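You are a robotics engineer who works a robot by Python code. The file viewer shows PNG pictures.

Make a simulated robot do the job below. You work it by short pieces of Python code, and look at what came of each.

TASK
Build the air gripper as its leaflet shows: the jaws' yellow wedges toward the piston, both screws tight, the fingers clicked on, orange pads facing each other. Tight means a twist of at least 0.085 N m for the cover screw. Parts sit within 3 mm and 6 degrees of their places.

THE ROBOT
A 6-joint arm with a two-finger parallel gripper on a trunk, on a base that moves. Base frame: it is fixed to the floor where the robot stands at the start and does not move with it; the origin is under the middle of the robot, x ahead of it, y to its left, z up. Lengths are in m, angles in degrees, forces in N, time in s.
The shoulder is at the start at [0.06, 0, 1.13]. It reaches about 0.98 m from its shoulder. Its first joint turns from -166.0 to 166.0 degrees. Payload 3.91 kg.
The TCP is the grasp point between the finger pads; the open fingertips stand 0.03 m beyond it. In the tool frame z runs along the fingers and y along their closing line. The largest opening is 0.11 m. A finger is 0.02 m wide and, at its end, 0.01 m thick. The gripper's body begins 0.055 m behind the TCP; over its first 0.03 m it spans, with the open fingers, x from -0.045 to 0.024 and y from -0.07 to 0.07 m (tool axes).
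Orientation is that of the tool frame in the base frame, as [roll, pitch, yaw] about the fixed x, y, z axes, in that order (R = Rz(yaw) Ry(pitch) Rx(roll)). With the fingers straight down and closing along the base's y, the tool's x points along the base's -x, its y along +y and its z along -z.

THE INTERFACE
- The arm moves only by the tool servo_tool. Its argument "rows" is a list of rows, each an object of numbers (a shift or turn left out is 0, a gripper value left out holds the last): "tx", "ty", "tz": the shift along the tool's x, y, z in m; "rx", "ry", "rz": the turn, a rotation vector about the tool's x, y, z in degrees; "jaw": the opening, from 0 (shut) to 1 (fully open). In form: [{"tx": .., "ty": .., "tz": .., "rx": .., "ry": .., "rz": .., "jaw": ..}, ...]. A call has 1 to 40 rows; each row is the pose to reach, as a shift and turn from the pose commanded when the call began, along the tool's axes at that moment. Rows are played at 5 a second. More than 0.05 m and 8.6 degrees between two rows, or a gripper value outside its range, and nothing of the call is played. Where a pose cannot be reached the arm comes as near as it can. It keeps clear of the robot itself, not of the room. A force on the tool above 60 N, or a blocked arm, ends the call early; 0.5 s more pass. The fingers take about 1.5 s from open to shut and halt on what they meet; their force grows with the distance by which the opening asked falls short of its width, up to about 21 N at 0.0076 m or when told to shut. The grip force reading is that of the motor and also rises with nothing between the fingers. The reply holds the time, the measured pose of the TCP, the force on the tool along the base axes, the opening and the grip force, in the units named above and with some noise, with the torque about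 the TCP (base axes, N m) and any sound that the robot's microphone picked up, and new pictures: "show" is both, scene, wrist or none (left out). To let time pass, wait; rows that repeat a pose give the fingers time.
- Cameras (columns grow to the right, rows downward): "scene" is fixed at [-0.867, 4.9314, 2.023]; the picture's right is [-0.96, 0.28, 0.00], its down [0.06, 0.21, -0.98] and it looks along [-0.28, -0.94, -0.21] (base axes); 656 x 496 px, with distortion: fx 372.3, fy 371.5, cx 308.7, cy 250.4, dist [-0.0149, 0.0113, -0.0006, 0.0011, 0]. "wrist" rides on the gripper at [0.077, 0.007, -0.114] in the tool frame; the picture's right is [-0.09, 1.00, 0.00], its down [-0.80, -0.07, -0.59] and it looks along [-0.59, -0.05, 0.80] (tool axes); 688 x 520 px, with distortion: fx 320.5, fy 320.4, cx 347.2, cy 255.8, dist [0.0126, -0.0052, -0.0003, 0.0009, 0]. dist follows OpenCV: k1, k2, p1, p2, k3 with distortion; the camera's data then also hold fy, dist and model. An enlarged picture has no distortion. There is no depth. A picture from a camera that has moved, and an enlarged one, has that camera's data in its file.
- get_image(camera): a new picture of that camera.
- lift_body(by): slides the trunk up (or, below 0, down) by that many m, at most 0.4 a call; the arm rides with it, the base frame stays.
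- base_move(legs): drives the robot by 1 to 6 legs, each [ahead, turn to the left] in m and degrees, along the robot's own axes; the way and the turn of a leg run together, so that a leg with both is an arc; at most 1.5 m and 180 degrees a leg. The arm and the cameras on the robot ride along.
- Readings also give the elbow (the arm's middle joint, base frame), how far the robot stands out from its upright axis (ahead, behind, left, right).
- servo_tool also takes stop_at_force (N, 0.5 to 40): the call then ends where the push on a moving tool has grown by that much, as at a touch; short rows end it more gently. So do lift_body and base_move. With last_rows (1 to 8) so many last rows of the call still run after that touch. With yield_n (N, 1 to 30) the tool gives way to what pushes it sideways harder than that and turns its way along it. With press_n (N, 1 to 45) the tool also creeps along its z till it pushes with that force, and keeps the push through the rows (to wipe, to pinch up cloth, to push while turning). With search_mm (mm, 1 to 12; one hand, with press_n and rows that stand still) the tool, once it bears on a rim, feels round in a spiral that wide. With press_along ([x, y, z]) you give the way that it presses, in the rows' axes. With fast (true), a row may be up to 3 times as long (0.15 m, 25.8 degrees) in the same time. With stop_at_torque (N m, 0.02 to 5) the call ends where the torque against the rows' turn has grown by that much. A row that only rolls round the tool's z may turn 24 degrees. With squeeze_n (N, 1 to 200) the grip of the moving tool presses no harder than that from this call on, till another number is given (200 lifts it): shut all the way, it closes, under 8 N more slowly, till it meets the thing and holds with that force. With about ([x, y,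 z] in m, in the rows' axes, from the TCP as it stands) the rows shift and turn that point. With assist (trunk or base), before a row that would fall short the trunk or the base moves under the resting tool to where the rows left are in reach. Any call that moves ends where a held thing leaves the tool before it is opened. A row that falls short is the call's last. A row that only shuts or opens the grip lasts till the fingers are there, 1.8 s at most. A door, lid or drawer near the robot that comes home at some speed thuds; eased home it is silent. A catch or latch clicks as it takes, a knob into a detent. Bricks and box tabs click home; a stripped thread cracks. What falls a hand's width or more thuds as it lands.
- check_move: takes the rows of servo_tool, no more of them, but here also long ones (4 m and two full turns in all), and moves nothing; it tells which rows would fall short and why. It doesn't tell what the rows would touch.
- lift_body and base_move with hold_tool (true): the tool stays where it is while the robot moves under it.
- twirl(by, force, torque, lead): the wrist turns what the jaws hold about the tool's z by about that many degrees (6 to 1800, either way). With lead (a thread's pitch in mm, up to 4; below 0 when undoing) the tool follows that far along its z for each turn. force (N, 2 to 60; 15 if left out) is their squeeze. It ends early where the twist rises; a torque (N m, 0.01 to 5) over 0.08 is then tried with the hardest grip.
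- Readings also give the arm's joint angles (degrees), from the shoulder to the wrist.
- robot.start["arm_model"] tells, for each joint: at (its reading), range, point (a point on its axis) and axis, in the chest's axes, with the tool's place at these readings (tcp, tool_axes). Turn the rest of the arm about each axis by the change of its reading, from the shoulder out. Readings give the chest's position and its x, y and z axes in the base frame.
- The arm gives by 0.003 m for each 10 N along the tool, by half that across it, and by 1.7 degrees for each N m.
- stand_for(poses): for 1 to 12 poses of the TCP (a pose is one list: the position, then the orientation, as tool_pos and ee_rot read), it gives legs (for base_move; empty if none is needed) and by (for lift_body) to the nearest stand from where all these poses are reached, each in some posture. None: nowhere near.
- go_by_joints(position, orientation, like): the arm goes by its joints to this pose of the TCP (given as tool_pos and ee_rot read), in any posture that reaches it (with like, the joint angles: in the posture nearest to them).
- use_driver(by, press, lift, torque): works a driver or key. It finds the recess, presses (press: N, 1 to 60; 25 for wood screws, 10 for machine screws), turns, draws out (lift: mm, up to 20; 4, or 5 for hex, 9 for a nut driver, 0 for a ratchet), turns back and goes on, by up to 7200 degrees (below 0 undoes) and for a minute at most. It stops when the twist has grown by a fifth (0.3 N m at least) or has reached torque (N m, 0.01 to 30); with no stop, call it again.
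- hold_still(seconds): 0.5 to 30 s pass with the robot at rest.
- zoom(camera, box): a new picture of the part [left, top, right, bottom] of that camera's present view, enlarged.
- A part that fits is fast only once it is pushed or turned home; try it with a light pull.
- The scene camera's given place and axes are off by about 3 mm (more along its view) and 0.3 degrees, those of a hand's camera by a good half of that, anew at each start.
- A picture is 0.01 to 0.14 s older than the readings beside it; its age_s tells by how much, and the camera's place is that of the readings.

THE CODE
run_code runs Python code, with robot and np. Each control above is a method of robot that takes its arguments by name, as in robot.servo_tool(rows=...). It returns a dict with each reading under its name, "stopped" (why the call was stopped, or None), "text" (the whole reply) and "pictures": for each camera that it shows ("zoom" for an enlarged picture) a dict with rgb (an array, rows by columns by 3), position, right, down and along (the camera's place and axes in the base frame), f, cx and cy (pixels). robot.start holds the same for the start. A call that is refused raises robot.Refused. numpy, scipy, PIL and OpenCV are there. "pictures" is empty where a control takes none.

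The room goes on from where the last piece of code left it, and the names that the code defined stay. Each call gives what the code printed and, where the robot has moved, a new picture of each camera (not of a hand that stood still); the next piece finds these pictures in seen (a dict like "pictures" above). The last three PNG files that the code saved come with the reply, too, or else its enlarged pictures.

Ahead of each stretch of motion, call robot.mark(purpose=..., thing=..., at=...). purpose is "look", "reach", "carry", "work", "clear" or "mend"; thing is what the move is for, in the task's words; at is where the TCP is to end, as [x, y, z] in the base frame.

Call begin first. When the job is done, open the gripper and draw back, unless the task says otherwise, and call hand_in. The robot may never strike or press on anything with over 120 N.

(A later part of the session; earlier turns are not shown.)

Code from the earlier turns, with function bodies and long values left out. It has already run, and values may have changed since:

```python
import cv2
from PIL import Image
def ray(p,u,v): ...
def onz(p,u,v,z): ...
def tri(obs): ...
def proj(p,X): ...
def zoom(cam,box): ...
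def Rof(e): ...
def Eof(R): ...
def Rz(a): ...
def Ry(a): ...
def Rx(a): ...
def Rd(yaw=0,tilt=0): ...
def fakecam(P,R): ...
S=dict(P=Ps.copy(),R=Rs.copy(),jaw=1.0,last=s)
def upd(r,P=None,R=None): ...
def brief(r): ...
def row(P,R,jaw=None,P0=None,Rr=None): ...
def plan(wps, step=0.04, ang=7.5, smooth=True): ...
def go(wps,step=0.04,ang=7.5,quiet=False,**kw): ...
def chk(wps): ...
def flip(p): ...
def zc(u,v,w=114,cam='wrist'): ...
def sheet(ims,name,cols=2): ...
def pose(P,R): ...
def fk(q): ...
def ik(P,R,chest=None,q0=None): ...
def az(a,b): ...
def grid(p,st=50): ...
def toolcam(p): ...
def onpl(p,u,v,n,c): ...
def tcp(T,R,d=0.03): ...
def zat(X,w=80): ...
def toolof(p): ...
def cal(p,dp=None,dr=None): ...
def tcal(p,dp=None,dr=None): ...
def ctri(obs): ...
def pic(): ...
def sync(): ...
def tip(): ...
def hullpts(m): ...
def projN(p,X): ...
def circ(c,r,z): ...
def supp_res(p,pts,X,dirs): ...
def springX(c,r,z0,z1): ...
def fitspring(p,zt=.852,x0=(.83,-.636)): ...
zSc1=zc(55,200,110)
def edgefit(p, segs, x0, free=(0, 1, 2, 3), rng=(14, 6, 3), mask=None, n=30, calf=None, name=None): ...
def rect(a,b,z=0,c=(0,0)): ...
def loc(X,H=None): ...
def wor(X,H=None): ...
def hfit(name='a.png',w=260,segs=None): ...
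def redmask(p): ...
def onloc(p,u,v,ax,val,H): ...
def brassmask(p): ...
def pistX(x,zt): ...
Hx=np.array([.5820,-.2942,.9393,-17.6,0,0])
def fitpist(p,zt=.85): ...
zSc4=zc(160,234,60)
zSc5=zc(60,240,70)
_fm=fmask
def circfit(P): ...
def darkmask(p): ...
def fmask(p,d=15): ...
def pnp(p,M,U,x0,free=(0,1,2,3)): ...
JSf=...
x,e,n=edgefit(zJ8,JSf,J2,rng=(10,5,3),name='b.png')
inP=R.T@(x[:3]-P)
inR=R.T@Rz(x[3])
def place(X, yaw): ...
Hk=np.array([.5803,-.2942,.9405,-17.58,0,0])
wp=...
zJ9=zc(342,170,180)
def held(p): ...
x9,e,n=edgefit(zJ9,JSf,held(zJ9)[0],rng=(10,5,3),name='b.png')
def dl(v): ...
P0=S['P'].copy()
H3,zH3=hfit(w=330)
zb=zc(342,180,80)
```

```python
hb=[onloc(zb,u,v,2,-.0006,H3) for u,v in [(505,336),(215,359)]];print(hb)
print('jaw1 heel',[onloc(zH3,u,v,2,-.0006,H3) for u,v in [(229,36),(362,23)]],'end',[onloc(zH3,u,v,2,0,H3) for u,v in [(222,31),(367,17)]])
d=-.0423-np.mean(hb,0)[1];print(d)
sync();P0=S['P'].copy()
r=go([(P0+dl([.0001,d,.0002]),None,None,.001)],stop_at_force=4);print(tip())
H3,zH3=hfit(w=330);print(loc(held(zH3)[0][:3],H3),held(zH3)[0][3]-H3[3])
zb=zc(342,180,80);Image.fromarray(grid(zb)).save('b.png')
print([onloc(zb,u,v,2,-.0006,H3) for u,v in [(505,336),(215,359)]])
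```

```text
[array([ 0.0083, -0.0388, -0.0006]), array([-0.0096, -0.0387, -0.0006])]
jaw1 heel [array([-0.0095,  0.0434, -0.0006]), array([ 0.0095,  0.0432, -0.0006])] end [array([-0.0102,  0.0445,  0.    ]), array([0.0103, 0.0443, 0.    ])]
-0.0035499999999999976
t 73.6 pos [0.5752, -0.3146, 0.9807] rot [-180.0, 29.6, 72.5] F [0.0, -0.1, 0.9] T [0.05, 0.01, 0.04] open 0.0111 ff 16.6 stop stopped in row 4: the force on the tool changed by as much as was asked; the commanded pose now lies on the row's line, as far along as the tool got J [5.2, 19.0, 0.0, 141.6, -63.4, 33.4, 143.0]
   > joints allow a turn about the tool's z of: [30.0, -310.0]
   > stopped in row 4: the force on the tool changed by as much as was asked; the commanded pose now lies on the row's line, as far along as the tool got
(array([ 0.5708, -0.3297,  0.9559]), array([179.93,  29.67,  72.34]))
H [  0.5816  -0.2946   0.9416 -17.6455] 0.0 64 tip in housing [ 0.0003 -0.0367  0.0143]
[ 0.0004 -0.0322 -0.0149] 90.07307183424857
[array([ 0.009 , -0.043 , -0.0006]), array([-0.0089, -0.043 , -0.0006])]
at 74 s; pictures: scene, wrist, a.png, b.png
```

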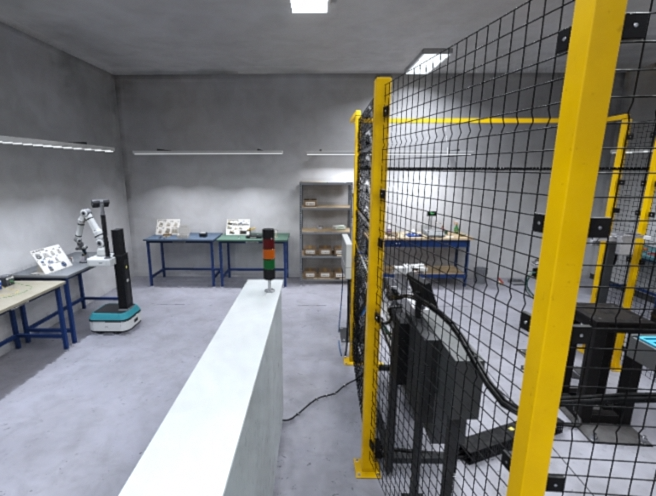

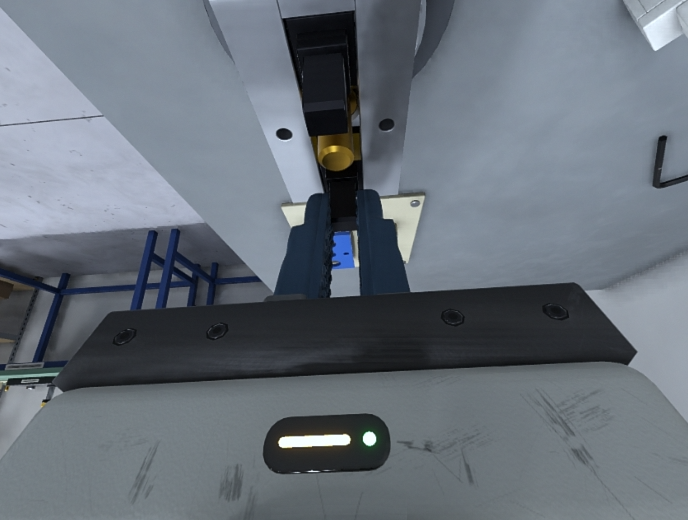

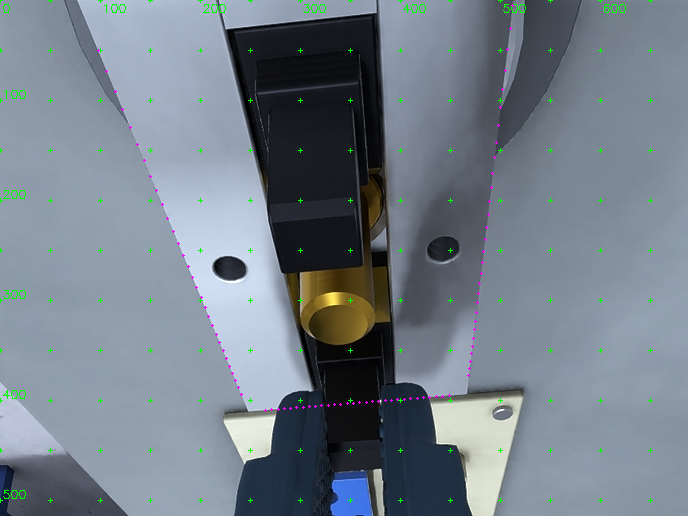

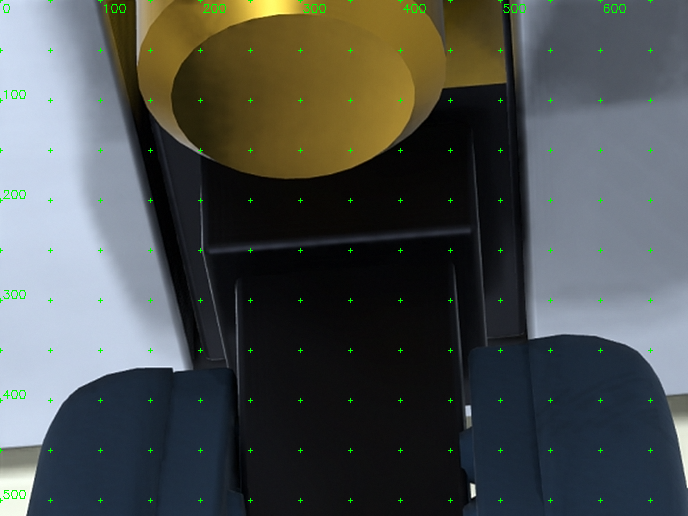

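```python
sync();P0=S['P'].copy();Rc=Rd(-107.8);C0=np.array([.4673,-.541,.874])
wp=[(P0+[0,0,.04],S['R'],0.25,.02),(tcp([.52,-.43,1.0],Rd(-107.8,15)),Rd(-107.8,15),0.5),(tcp(C0+[0.003,0.01,.07],Rc),Rc,0.7,.03),(tcp(C0+[0,0,.025],Rc),Rc,0.7,.015)]
for w in wp:print(ik(w[0],w[1]))
robot.mark(purpose='clear',thing='second jaw',at=list(wp[0][0]))
r=go([(S['P'],None,0.22)],quiet=True)
robot.mark(purpose='reach',thing='cover',at=list(tcp(C0+[0,0,-.008],Rc)))
r=go(wp,ang=5);print(tip())
zCv3=zat(C0,260)
CS=rect(.0288,.04965)+[('c',(0,.0298,0),.0116,0,360),('c',(0,-.0298,0),.0116,0,360),('c',(0,0,0),.0083,0,360)]
Cx,e,n=edgefit(zCv3,CS,[*C0,-17.8],mask=_fm(zCv3),name='a.png');print(Cx,e,n)
```

```text
(array([  5.,  13.,   0., 140., -54.,  37., 132.]), 0.0)
(array([ 33.,  13.,   0., 133., -27.,  29.,  81.]), 0.0)
(array([ 52.,  29.,   0., 116.,  -0.,  35.,  38.]), 0.0)
(array([ 53.,  35.,   0., 115.,  -0.,  30.,  38.]), 0.0)
t 77.5 pos [0.4655, -0.5387, 0.9263] rot [-180.0, 0.0, 72.0] F [0.6, 0.7, -0.1] T [-0.03, 0.01, 0.01] open 0.0764 ff 0.1 stop None J [52.6, 35.0, 0.0, 115.5, -0.1, 29.5, 37.7]
   > joints allow a turn about the tool's z of: [130.0, -210.0]
(array([ 0.4659, -0.5393,  0.8973]), array([-1.7995e+02,  5.0000e-02,  7.1990e+01]))
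[  0.46553445  -0.54122231   0.8736602  -17.52600734   0.
   0.        ] 0.26 177
at 77 s; pictures: scene, wrist, a.png
```

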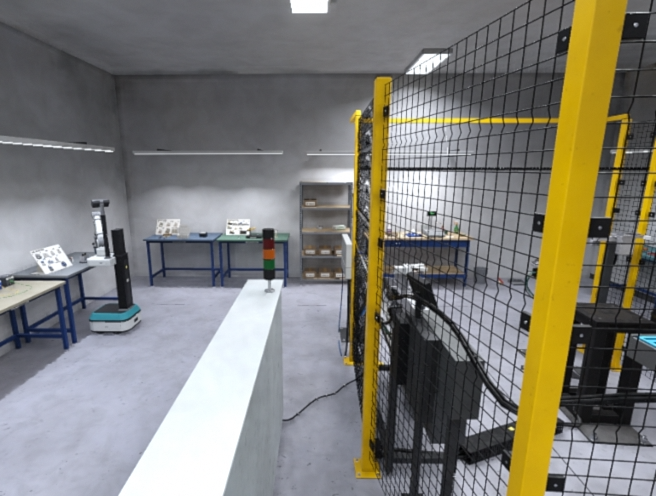

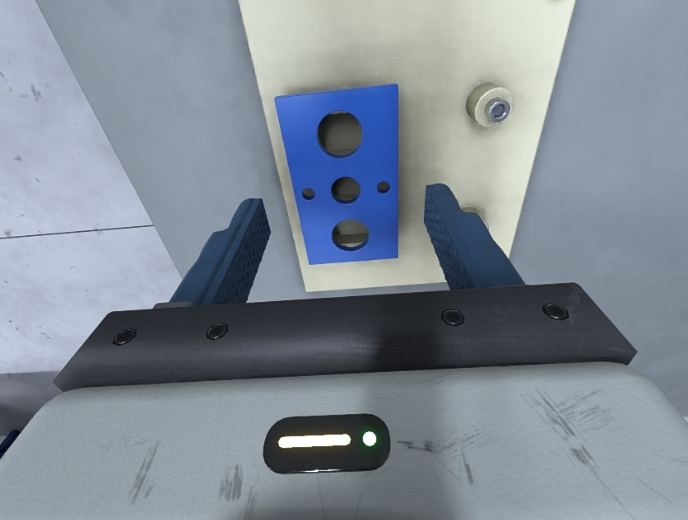

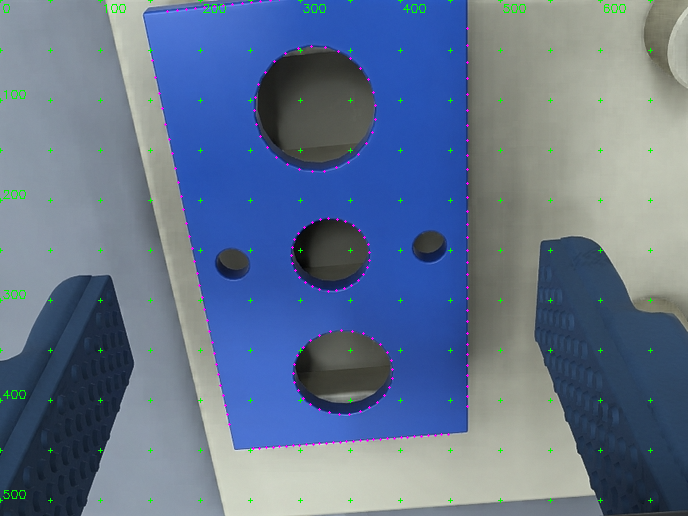

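```python
zSc6=zc(490,106,80)
sync();Rc=Rd(Cx[3]-90)
r=go([(tcp(wor([0,0,-.0085],Cx),Rc),Rc,0.61,.008)]);print(tip())
def cfit(x0,name='a.png'):
    z=zc(340,195,300);x,e,n=edgefit(z,CS,x0,mask=_fm(z),name=name);print('C',x[:4].round(4),e,n,'tip in cover',loc(tip()[0],x));return x,z
Cx,zCv4=cfit(Cx)
t=loc(tip()[0],Cx)
if abs(t[0])<.002 and -.011<t[2]<-.0072:
    r=go([(S['P'],None,0.0)],squeeze_n=7.5);print(tip())
    Cx,zCv4=cfit(Cx)
Image.fromarray(grid(zSc6)).save('b.png')
```

```text
t 79.0 pos [0.4659, -0.5419, 0.894] rot [-179.9, 0.0, 72.8] F [-0.4, 0.5, 0.5] T [0.01, -0.01, 0.01] open 0.0664 ff 0.2 stop None J [52.7, 39.0, 0.0, 115.0, -0.1, 26.0, 36.8]
   > joints allow a turn about the tool's z of: [130.0, -210.0]
(array([ 0.4669, -0.5412,  0.8671]), array([-1.7994e+02,  3.0000e-02,  7.2780e+01]))
C [  0.467   -0.5413   0.8747 -17.546 ] 0.27 188 tip in cover [-0.0001  0.0001 -0.0076]
t 80.2 pos [0.4659, -0.5421, 0.8938] rot [-179.8, 0.0, 72.8] F [0.0, 0.0, -1.1] T [-0.01, 0.0, 0.01] open 0.0577 ff 5.7 stop None J [52.7, 39.0, 0.0, 114.9, -0.1, 26.1, 36.9]
   > mean force: [0.07, 0.25, 0.04]
   > joints allow a turn about the tool's z of: [130.0, -210.0]
(array([ 0.467 , -0.5414,  0.8669]), array([-179.91,    0.  ,   72.78]))
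C [  0.467   -0.5414   0.8746 -17.5193] 0.28 168 tip in cover [-0.     -0.     -0.0077]
at 80 s; pictures: scene, wrist, a.png, b.png
```

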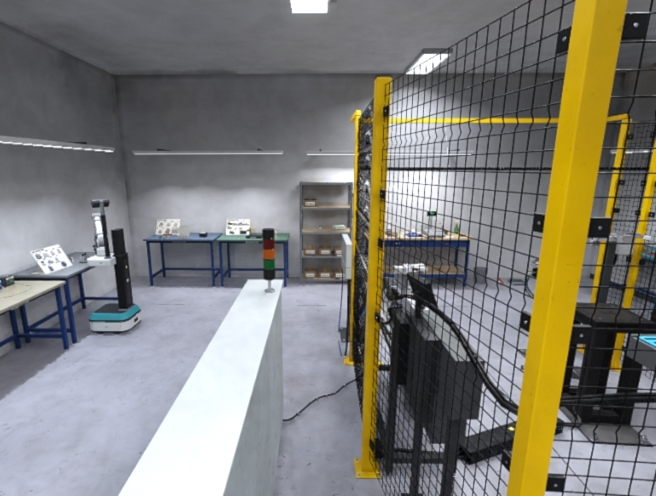

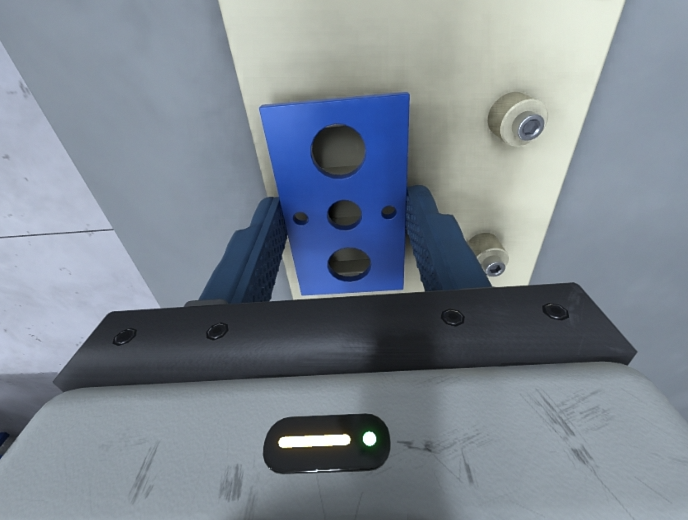

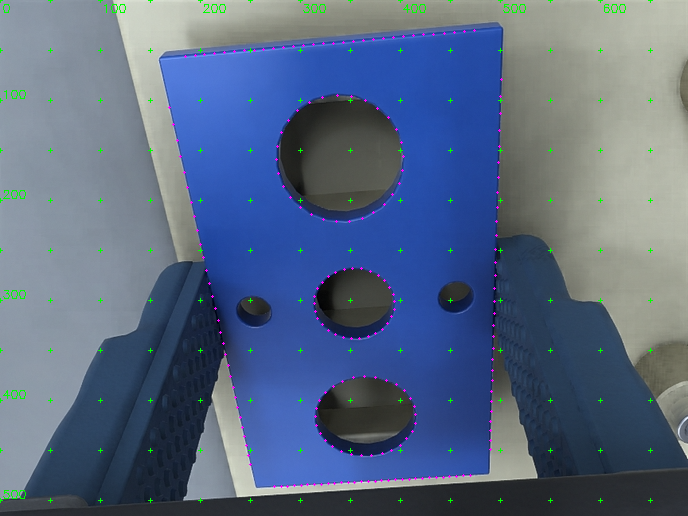

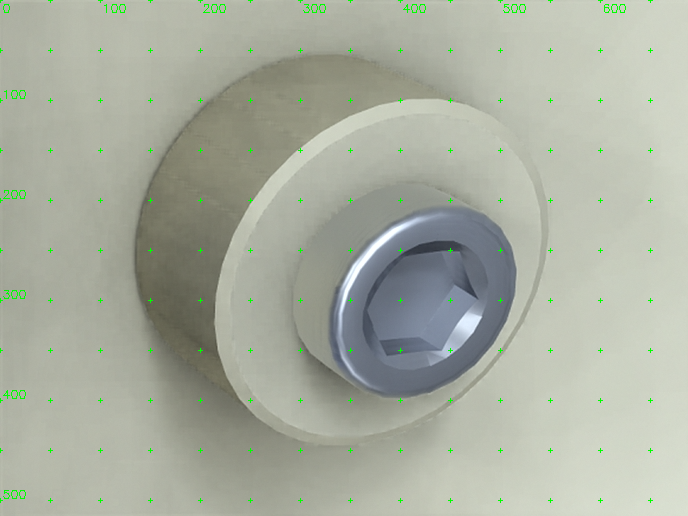

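```python
zSc7=zc(520,120,90);zSc8=zc(488,256,70)
P,R=toolof(zCv4);inP=R.T@(Cx[:3]-P);inR=R.T@Rz(Cx[3])
sync()
robot.mark(purpose='carry',thing='cover',at=list(place(wor([0,0,.008],Hk),Hk[3])[0]))
r=go([(*place(Cx[:3]+[0,0,.03],Cx[3]),None,.015),(*place([.52,-.43,.995],Hk[3]),None),(*place(wor([-.003,-.015,.058],Hk),Hk[3]),None,.03),(*place(wor([0,0,.052],Hk),Hk[3]),None,.008),(*place(wor([0,0,.041],Hk),Hk[3]),None,.005)],squeeze_n=16);print(tip())
def bluemask(p,d=9):
    a=p['rgb'].astype(int);m=((a[...,2]>1.45*a[...,0])&(a[...,2]>40)).astype(np.uint8)
    return cv2.dilate(cv2.morphologyEx(m,cv2.MORPH_OPEN,np.ones((5,5),np.uint8)),np.ones((d,d),np.uint8))>0
z=zc(340,180,300);C1,e,n=edgefit(z,CS,held(z)[0],mask=_fm(z),name='a.png');print(C1,e,n,held(z))
z=zc(338,105,170);Image.fromarray(grid(z)).save('b.png')
```

```text
t 83.9 pos [0.5791, -0.2929, 1.0039] rot [-179.8, 0.0, 72.8] F [-0.4, 0.3, -0.6] T [0.02, 0.02, 0.02] open 0.0579 ff 15.3 stop None J [18.9, 12.7, 0.0, 137.5, 0.0, 29.9, 70.5]
   > joints allow a turn about the tool's z of: [100.0, -240.0]
(array([ 0.5799, -0.2953,  0.9729]), array([-1.7988e+02, -4.0000e-02,  7.2790e+01]))
[  0.58016843  -0.29415766   0.98169869 -17.52081693   0.
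   0.        ] 0.6 109 (array([  0.57988928,  -0.29524418,   0.98056505, -17.50583327,
         0.        ,   0.        ]), array([ 4.e-04, -9.e-04,  1.e+00]))
at 84 s; pictures: scene, wrist, a.png, b.png
```

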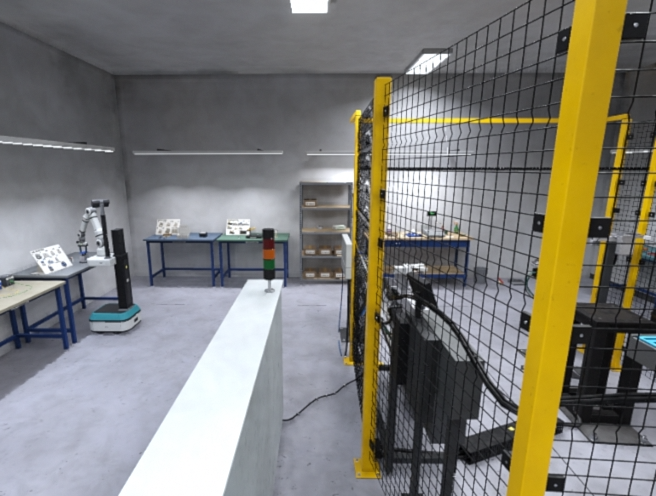

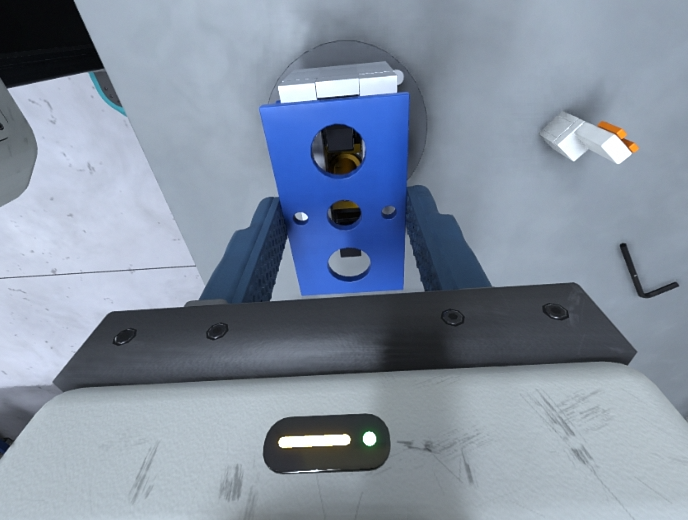

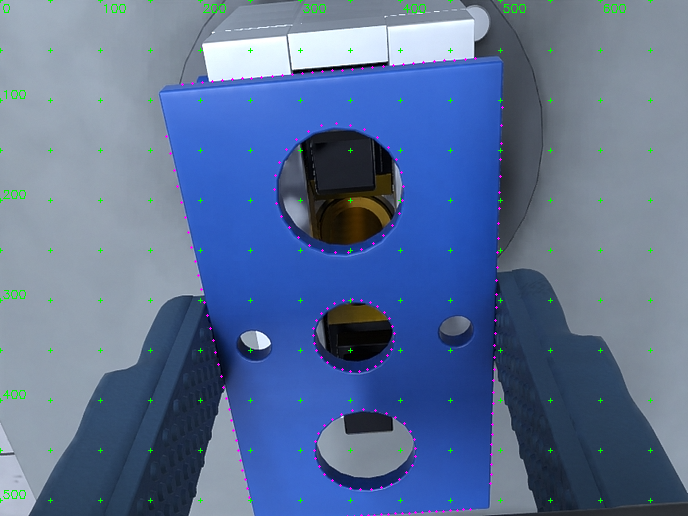

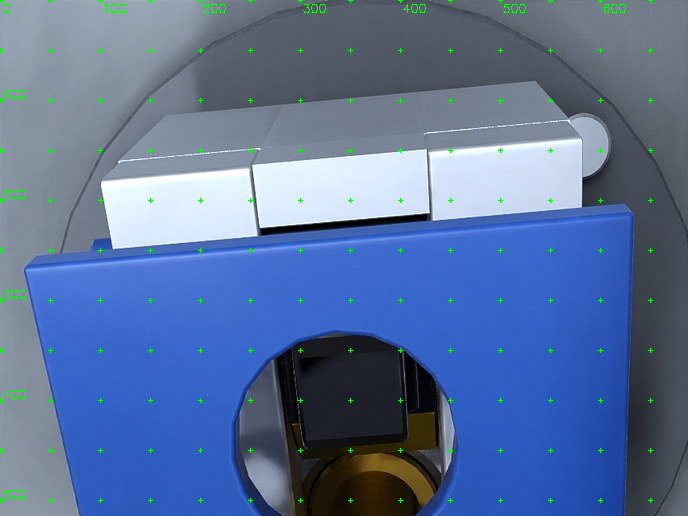

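```python
HM=[(-.0288,.04965,0),(.0288,.04965,0)]
H4,res=pnp(z,HM,[(101,182),(582,138)],Hk);print(H4,res,loc(held(z)[0][:3],H4),held(z)[0][3]-H4[3])
C4,res=pnp(z,HM,[(24,269),(634,212)],held(z)[0]);print(C4,loc(C4[:3],H4),C4[3]-H4[3])
print('post',[onloc(z,u,v,2,.028,H4) for u,v in [(297,357),(403,348),(408,436),(305,446)]])
```

```text
[  0.58051004  -0.29445802   0.93917273 -17.51900738   0.
   0.        ] [ 0.  0. -0. -0.] [-0.0004 -0.0009  0.0414] 0.013174117178337497
[  0.58024614  -0.29535521   0.9807365  -17.25571881   0.
   0.        ] [ 0.     -0.0009  0.0416] 0.26328857067806055
post [array([-0.0053,  0.0349,  0.028 ]), array([0.0063, 0.0349, 0.028 ]), array([0.0062, 0.0254, 0.028 ]), array([-0.0055,  0.0252,  0.028 ])]
at 84 s; pictures: none, as the robot has not moved
```

```python
sync();P0=S['P'].copy()
r=go([(P0+dl([.0002,.0005,-.008]),None,None,.004),(P0+dl([.0002,.0005,-.0270]),None,None,.004)],stop_at_force=3);print(tip())
z=zc(338,115,180);Image.fromarray(grid(z)).save('b.png')
z3=zc(345,215,160);Image.fromarray(grid(z3)).save('a.png')
```

```text
t 85.9 pos [0.5798, -0.2942, 0.9759] rot [-179.8, 0.0, 72.8] F [0.9, 0.5, -1.4] T [0.01, -0.01, -0.01] open 0.0579 ff 14.6 stop None J [18.9, 16.9, 0.0, 138.5, 0.0, 24.7, 70.5]
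   > joints allow a turn about the tool's z of: [100.0, -240.0]
(array([ 0.5793, -0.295 ,  0.9463]), array([-1.7999e+02, -2.0000e-02,  7.2670e+01]))
at 86 s; pictures: scene, wrist, b.png, a.png
```

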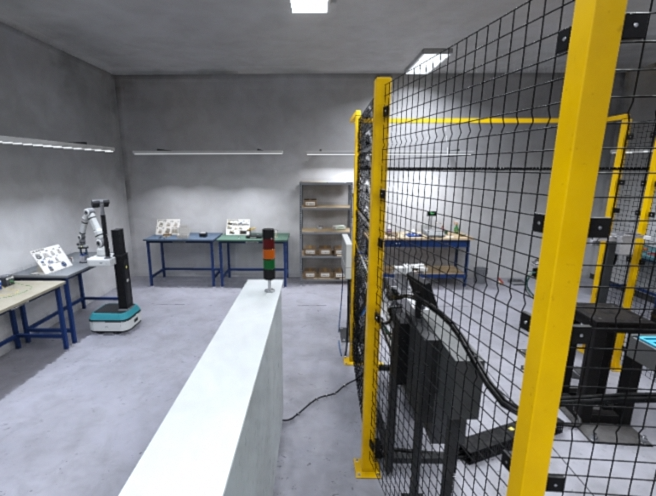

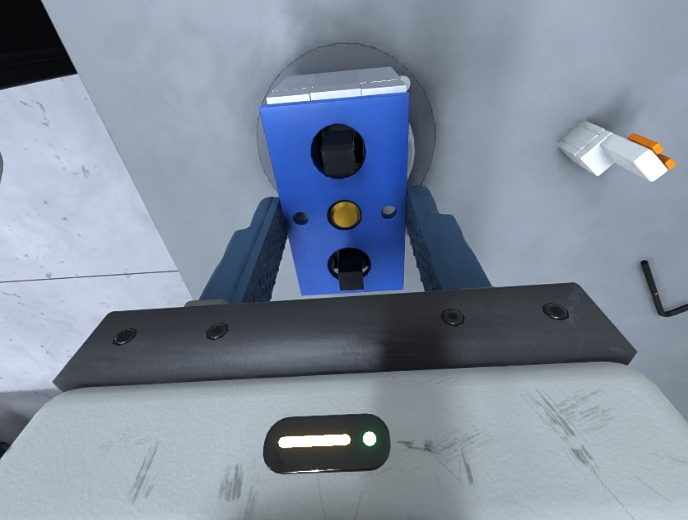

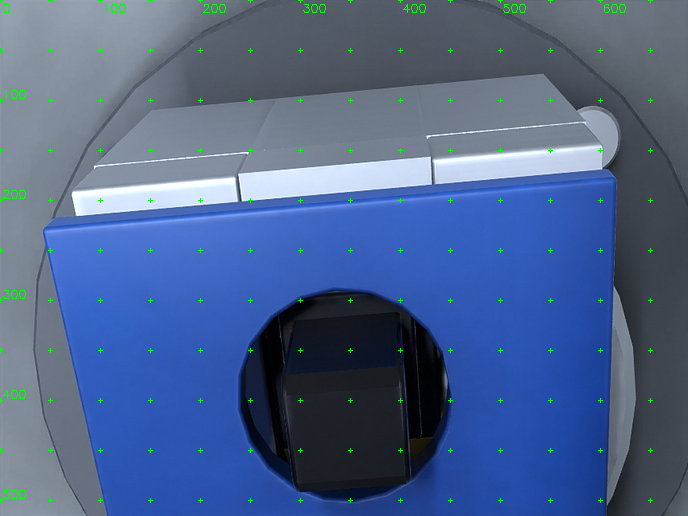

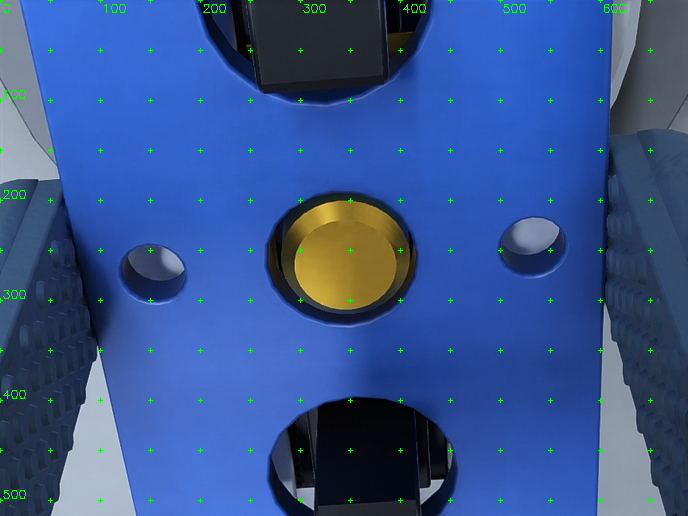

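```python
H4,res=pnp(z,HM,[(72,192),(603,146)],Hk);C4,res=pnp(z,HM,[(43,231),(616,178)],held(z)[0]);d=loc(C4[:3],H4);print(H4,d,C4[3]-H4[3],loc(held(z)[0][:3],H4))
print('rod in cover',loc(onz(cal(z3),345,265,H4[2]+.0163),held(z)[0]), 'hole',loc(onz(cal(z3),341.5,261,held(z)[0][2]),held(z)[0]))
sync();P0=S['P'].copy()
c=np.clip(-d[:2]+[0,-.0002],-.001,.001)*.7;print(c)
r=go([(P0+dl([*c,-.001]),None,None,.002),(P0+dl([*c,-d[2]+.005]),None,None,.002)],stop_at_force=3);print(tip())
z=zc(338,115,180);Image.fromarray(grid(z)).save('b.png')
z3=zc(345,225,170);Image.fromarray(grid(z3)).save('a.png')
```

```text
[  0.58006523  -0.2942234    0.94097302 -17.82291704   0.
   0.        ] [-0.0003 -0.001   0.013 ] 0.3749982515326451 [-0.0005 -0.0009  0.013 ]
rod in cover [0.0006 0.0012 0.0033] hole [ 0.0001 -0.0002  0.    ]
[0.00021 0.00056]
t 87.6 pos [0.5802, -0.2933, 0.9705] rot [-180.0, 0.0, 72.9] F [-0.9, -0.5, 1.1] T [-0.04, -0.01, -0.03] open 0.0579 ff 14.3 stop stopped in row 5: the force on the tool changed by as much as was asked; the commanded pose now lies on the row's line, as far along as the tool got J [18.8, 17.8, 0.0, 138.6, 0.0, 23.6, 70.6]
   > joints allow a turn about the tool's z of: [100.0, -240.0]
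   > stopped in row 5: the force on the tool changed by as much as was asked; the commanded pose now lies on the row's line, as far along as the tool got
(array([ 0.5789, -0.2942,  0.9406]), array([-1.800e+02,  2.000e-02,  7.274e+01]))
at 88 s; pictures: scene, wrist, b.png, a.png
```

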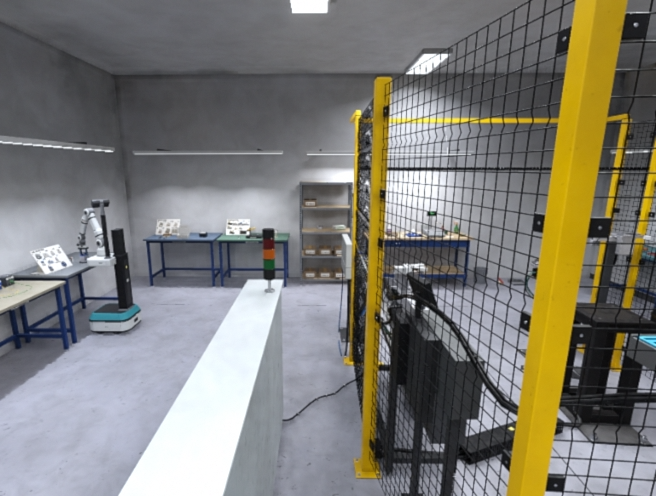

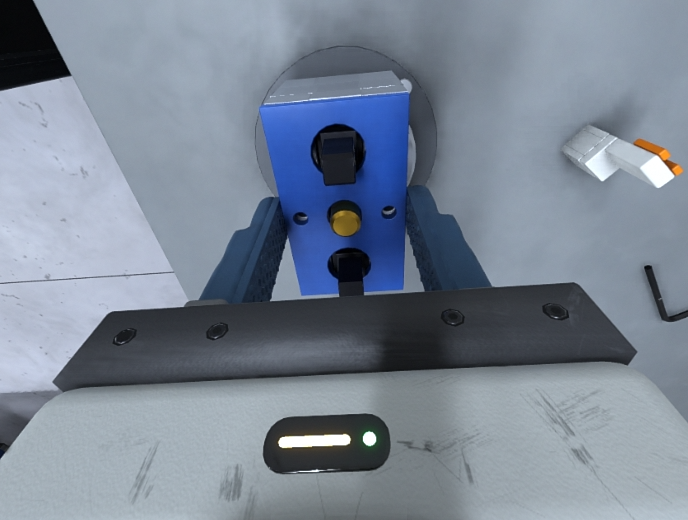

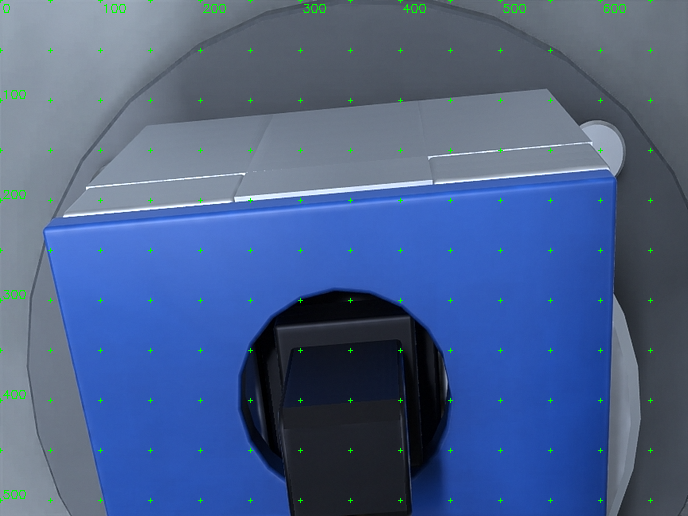

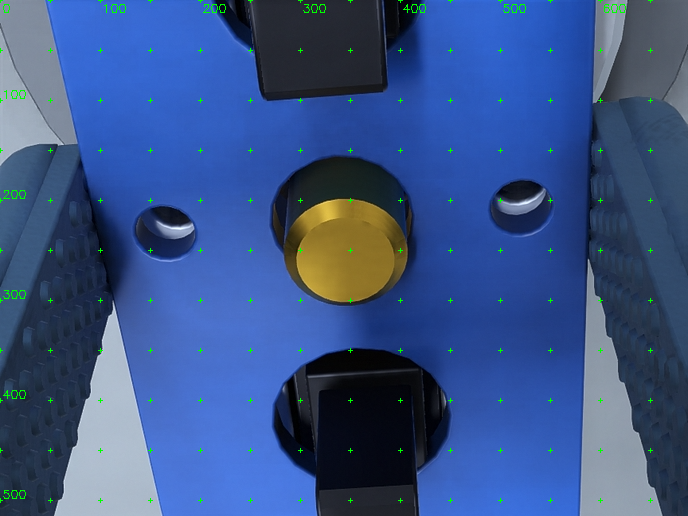

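```python
H4,res=pnp(z,HM,[(62,217),(610,168)],Hk);C4,res=pnp(z,HM,[(43,231),(616,178)],held(z)[0]);d=loc(C4[:3],H4);print(H4,d,C4[3]-H4[3],loc(held(z)[0][:3],H4))
Ch=held(z)[0]
print('rod in cover',loc(onz(cal(z3),345,259,H4[2]+.0163),Ch))
print('post1',[loc(onz(cal(z3),u,v,H4[2]+.028),Ch) for u,v in [(263,98),(388,88)]],'post2',[loc(onz(cal(z3),u,v,H4[2]+.026),Ch) for u,v in [(318,493),(420,484)]])
```

```text
[  0.57941696  -0.29460472   0.94134085 -17.5609655    0.
   0.        ] [-0.0003  0.0002  0.0069] 0.1839430987670525 [-0.0006  0.0003  0.007 ]
rod in cover [0.0005 0.0002 0.0093]
post1 [array([-0.0049,  0.0251,  0.021 ]), array([0.0067, 0.0252, 0.021 ])] post2 [array([-0.0048, -0.0255,  0.019 ]), array([ 0.0072, -0.0251,  0.019 ])]
at 88 s; pictures: none, as the robot has not moved
```

```python
sync();P0=S['P'].copy()
r=go([(P0+dl([.0005,-.0001,.0001]),None,None,.002),(P0+dl([.0005,-.0001,-.003]),None,None,.001)],stop_at_force=4);print(tip())
robot.mark(purpose='clear',thing='cover',at=list(P0+[0,0,.04]))
r=go([(S['P']+[0,0,.0004],None,0.62)])
z=zc(338,115,180);z3=zc(345,225,170);sheet([grid(z),grid(z3)],'a.png')
Image.fromarray(zc(83,261,16,'scene')['rgb']).save('b.png')
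```

```text
t 89.0 pos [0.5812, -0.294, 0.9712] rot [-179.8, 0.0, 72.8] F [-0.4, 0.9, 0.1] T [-0.05, 0.02, 0.01] open 0.0579 ff 14.9 stop stopped in row 5: the force on the tool changed by as much as was asked; the commanded pose now lies on the row's line, as far along as the tool got J [18.7, 17.9, 0.0, 138.5, -0.1, 23.8, 70.8]
   > joints allow a turn about the tool's z of: [100.0, -240.0]
   > stopped in row 5: the force on the tool changed by as much as was asked; the commanded pose now lies on the row's line, as far along as the tool got
(array([ 0.5809, -0.2927,  0.9394]), array([-1.7981e+02, -7.0000e-02,  7.2690e+01]))
t 89.8 pos [0.5814, -0.2942, 0.9706] rot [-179.8, 0.0, 72.8] F [0.3, -0.1, 0.8] T [-0.02, 0.02, -0.02] open 0.0678 ff 0.2 stop None J [18.6, 17.9, 0.0, 138.3, -0.1, 24.0, 70.9]
   > joints allow a turn about the tool's z of: [100.0, -240.0]
at 90 s; pictures: scene, wrist, a.png, b.png
```

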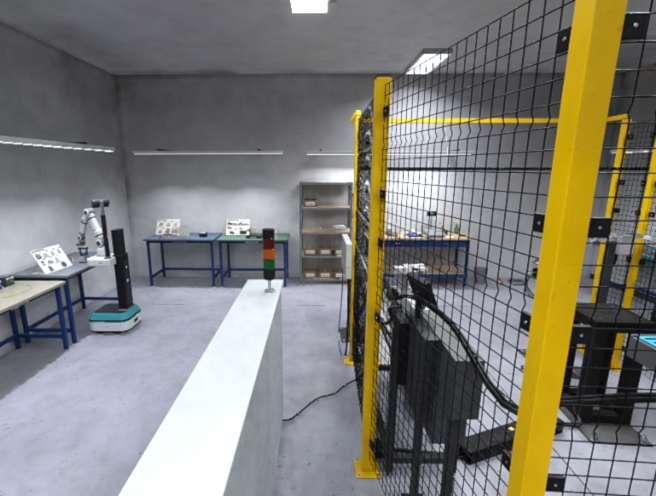

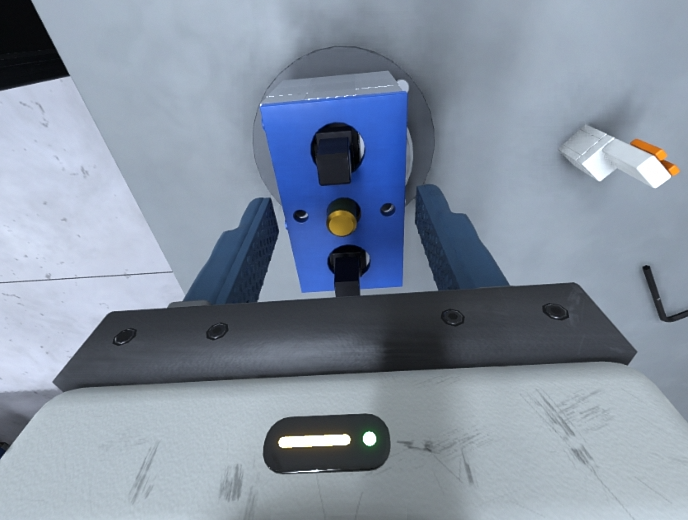

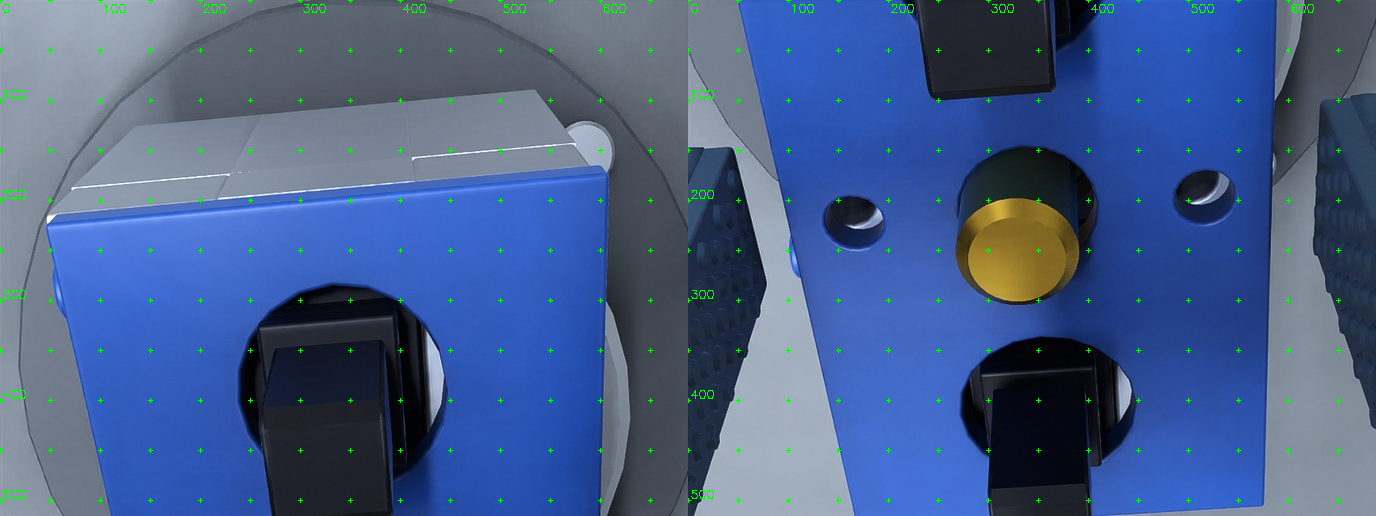

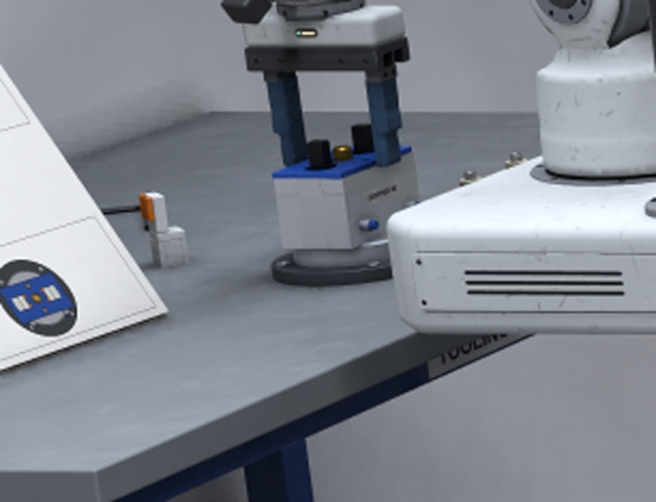

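```python
sync();P0=S['P'].copy()
robot.mark(purpose='work',thing='cover',at=list(P0+dl([-.0006,0,-.007])))
r=go([(P0+dl([-.0006,0,-.007]),None,None,.004)],quiet=True)
r=go([(S['P'],None,0.0)],squeeze_n=7.5)
z=zc(338,125,190);z3=zc(345,235,180);sheet([grid(z),grid(z3)],'a.png')
```

```text
t 92.3 pos [0.5805, -0.2946, 0.9642] rot [-179.8, 0.0, 72.7] F [-3.1, 0.9, -0.1] T [-0.03, 0.09, -0.09] open 0.0581 ff 6.1 stop None J [18.8, 18.9, 0.0, 138.5, -0.2, 22.7, 70.9]
   > mean force: [-1.13, 0.25, 0.19]
   > joints allow a turn about the tool's z of: [100.0, -240.0]
at 92 s; pictures: scene, wrist, a.png
```

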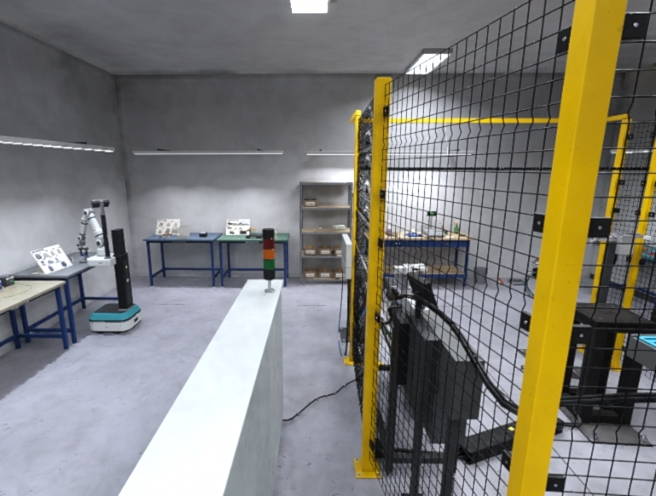

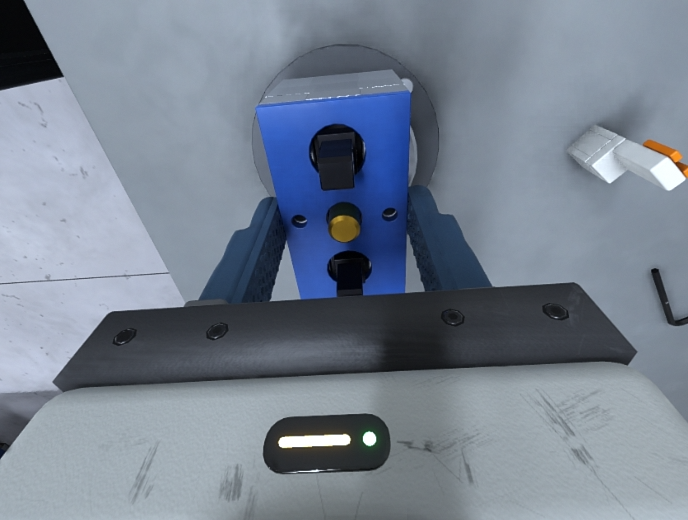

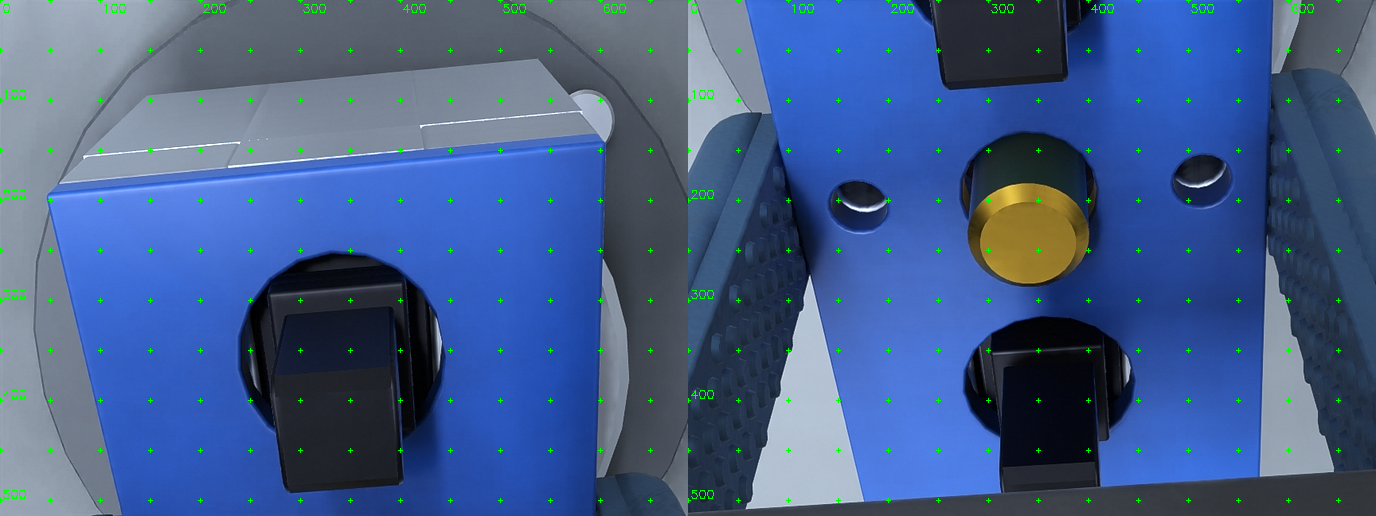

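```python
SS=[('c',(0,0,-.0005),.005,0,360)]
print(ctri([(zSc4,272,352),(zSc1,504,302),(zSc6,425,305)]))
p=cal(zSc6)
for zt in (.876,.878):
    c=onz(p,425,305,zt);X=np.array([*c,0,0,0])
    print(c,circfit([onz(p,u,v,zt-.0006) for u,v in [(331,330),(517,272),(455,207),(395,398),(360,252),(485,355)]]))
    for dz in (.005,.006,.007,.008):
        print('  ',dz,circfit([onz(p,u,v,zt-dz) for u,v in [(293,302),(415,181),(330,222),(305,345)]]),circfit([onz(p,u,v,zt-dz) for u,v in [(230,320),(425,112),(542,230),(345,439),(300,172)]]))
sheet([grid(zSc7),grid(zSc8)],'a.png')
```

```text
(array([ 0.54905861, -0.53111322,  0.87753311]), [0.0014, 0.0004, 0.0012])
[ 0.54823897 -0.5315363   0.876     ] [ 0.5484 -0.5317  0.0049]
   0.005 [ 0.5481 -0.5313  0.0051] [ 0.5479 -0.5313  0.0085]
   0.006 [ 0.5484 -0.5317  0.0051] [ 0.5483 -0.5316  0.0085]
   0.007 [ 0.5487 -0.532   0.0052] [ 0.5486 -0.532   0.0086]
   0.008 [ 0.549  -0.5324  0.0052] [ 0.5489 -0.5324  0.0086]
[ 0.54760164 -0.53078912  0.878     ] [ 0.5477 -0.5309  0.0049]
   0.005 [ 0.5475 -0.5306  0.0051] [ 0.5473 -0.5306  0.0084]
   0.006 [ 0.5478 -0.5309  0.0051] [ 0.5476 -0.5309  0.0084]
   0.007 [ 0.5481 -0.5313  0.0051] [ 0.5479 -0.5313  0.0085]
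   0.008 [ 0.5484 -0.5317  0.0051] [ 0.5483 -0.5316  0.0085]
at 92 s; pictures: a.png
```

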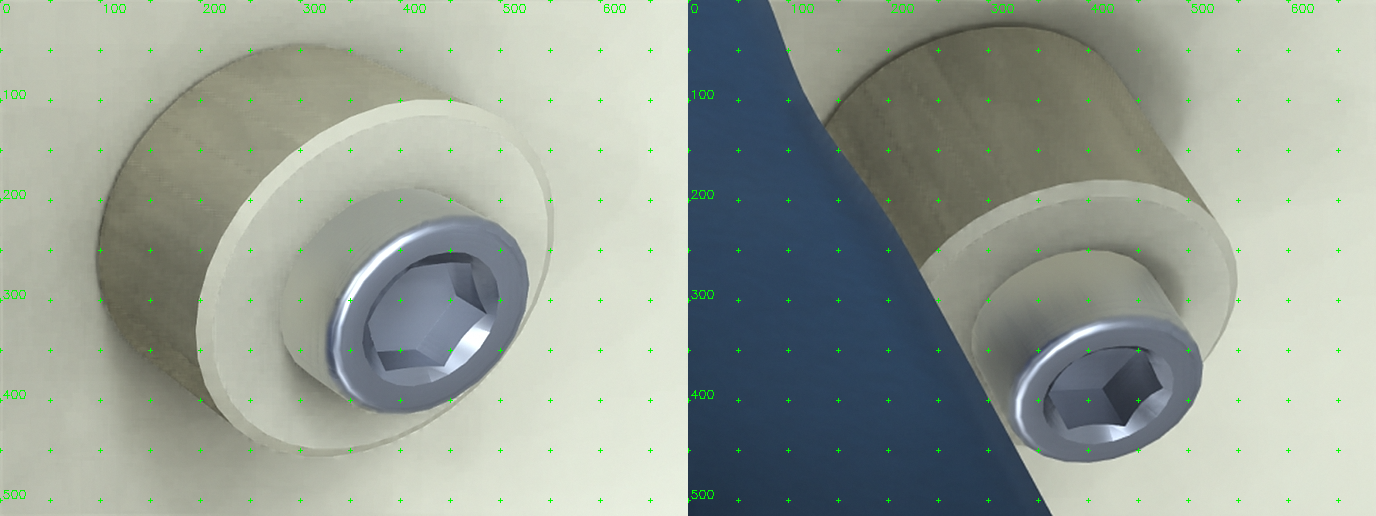

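```python
print(ctri([(zSc5,235,362),(zSc1,37,342),(zSc8,420,394)]))
sync();P0=S['P'].copy();Rh=Rd(-17.6);S1=np.array([.549,-.531,.877])
robot.mark(purpose='clear',thing='cover',at=list(P0+[0,0,.05]))
r=go([(P0,None,0.63)],quiet=True)
robot.mark(purpose='reach',thing='first screw',at=list(tcp(S1+[0,0,-.0055],Rh)))
r=go([(P0+[0,0,.05],None,None,.025),(tcp([.572,-.36,1.0],Rd(-80)),Rd(-80),0.45),(tcp(S1+[0,.01,.06],Rh),Rh,0.14),(tcp(S1+[0,0,.025],Rh),Rh,0.14,.02),(tcp(S1+[0,0,.007],Rh),Rh,0.14,.007)]);print(tip())
zS=zat(S1,70);Image.fromarray(grid(zS)).save('a.png')
```

```text
(array([ 0.52847923, -0.59914519,  0.87721384]), [0.0009, 0.001, 0.0003])
t 97.2 pos [0.5494, -0.5316, 0.9135] rot [180.0, 0.0, 162.3] F [-0.2, 0.1, -0.6] T [-0.01, 0.05, 0.06] open 0.0148 ff 0.1 stop None J [43.5, 38.9, 0.0, 110.2, 0.1, 30.9, -43.7]
   > joints allow a turn about the tool's z of: [210.0, -130.0]
(array([ 0.5491, -0.5325,  0.8827]), array([1.7994e+02, 6.0000e-02, 1.6236e+02]))
at 97 s; pictures: scene, wrist, a.png
```

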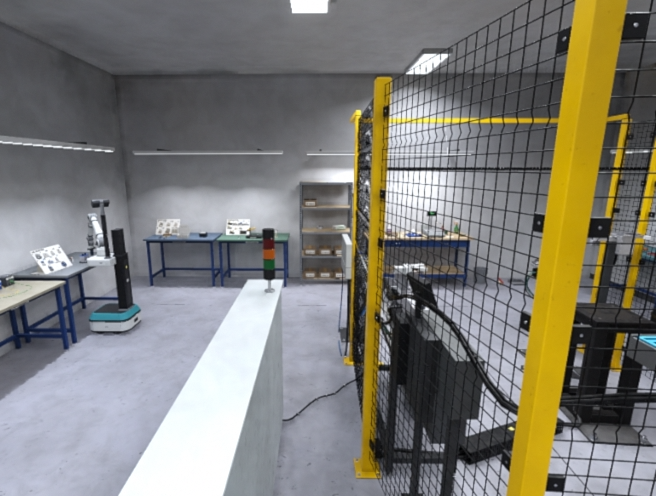

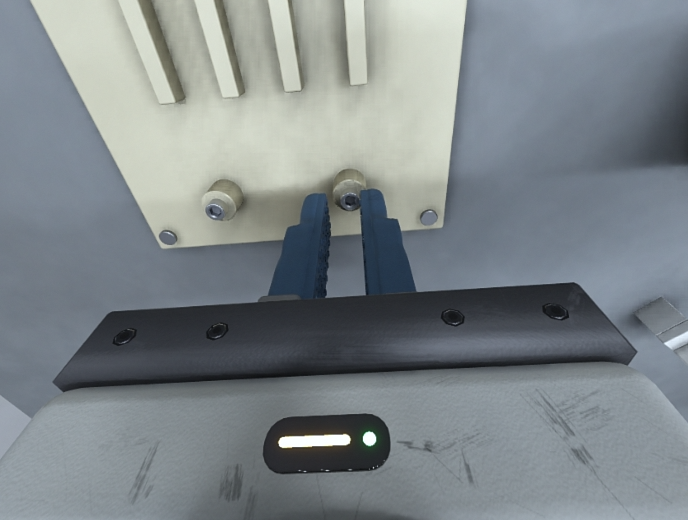

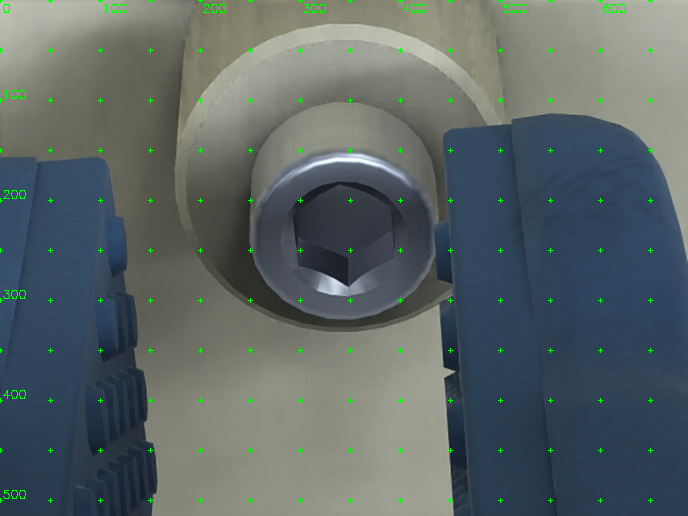

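```python
for zt in (.875,.877,.879):print(onz(cal(zS),348,241,zt),np.linalg.norm(onz(cal(zS),250,233,zt-.0008)-onz(cal(zS),440,225,zt-.0008)))
S1=onz(cal(zS),348,241,.8765);zS2b=zc(218,205,70)
sync()
r=go([(tcp(S1+[0,0,.003],Rh),Rh,None,.003),(tcp(S1+[0,0,-.008],Rh),Rh,None,.002)],stop_at_force=2.5);print(tip())
zS=zc(345,205,70);sheet([grid(zS),grid(zS2b)],'a.png')
```

```text
[ 0.55082063 -0.5299392   0.875     ] 0.010037049408660693
[ 0.54987327 -0.52956953  0.877     ] 0.009902598452723508
[ 0.54892591 -0.52919985  0.879     ] 0.00976814749678636
t 99.4 pos [0.5531, -0.5271, 0.9005] rot [180.0, 0.1, 162.3] F [0.2, 0.5, 1.3] T [0.02, -0.04, 0.01] open 0.0148 ff 0.1 stop stopped in row 8: the force on the tool changed by as much as was asked; the commanded pose now lies on the row's line, as far along as the tool got J [42.9, 40.1, 0.0, 110.6, 0.0, 29.2, -43.1]
   > joints allow a turn about the tool's z of: [210.0, -130.0]
   > stopped in row 8: the force on the tool changed by as much as was asked; the commanded pose now lies on the row's line, as far along as the tool got
(array([ 0.5522, -0.5274,  0.8719]), array([-1.7998e+02,  1.7000e-01,  1.6237e+02]))
at 99 s; pictures: scene, wrist, a.png
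```

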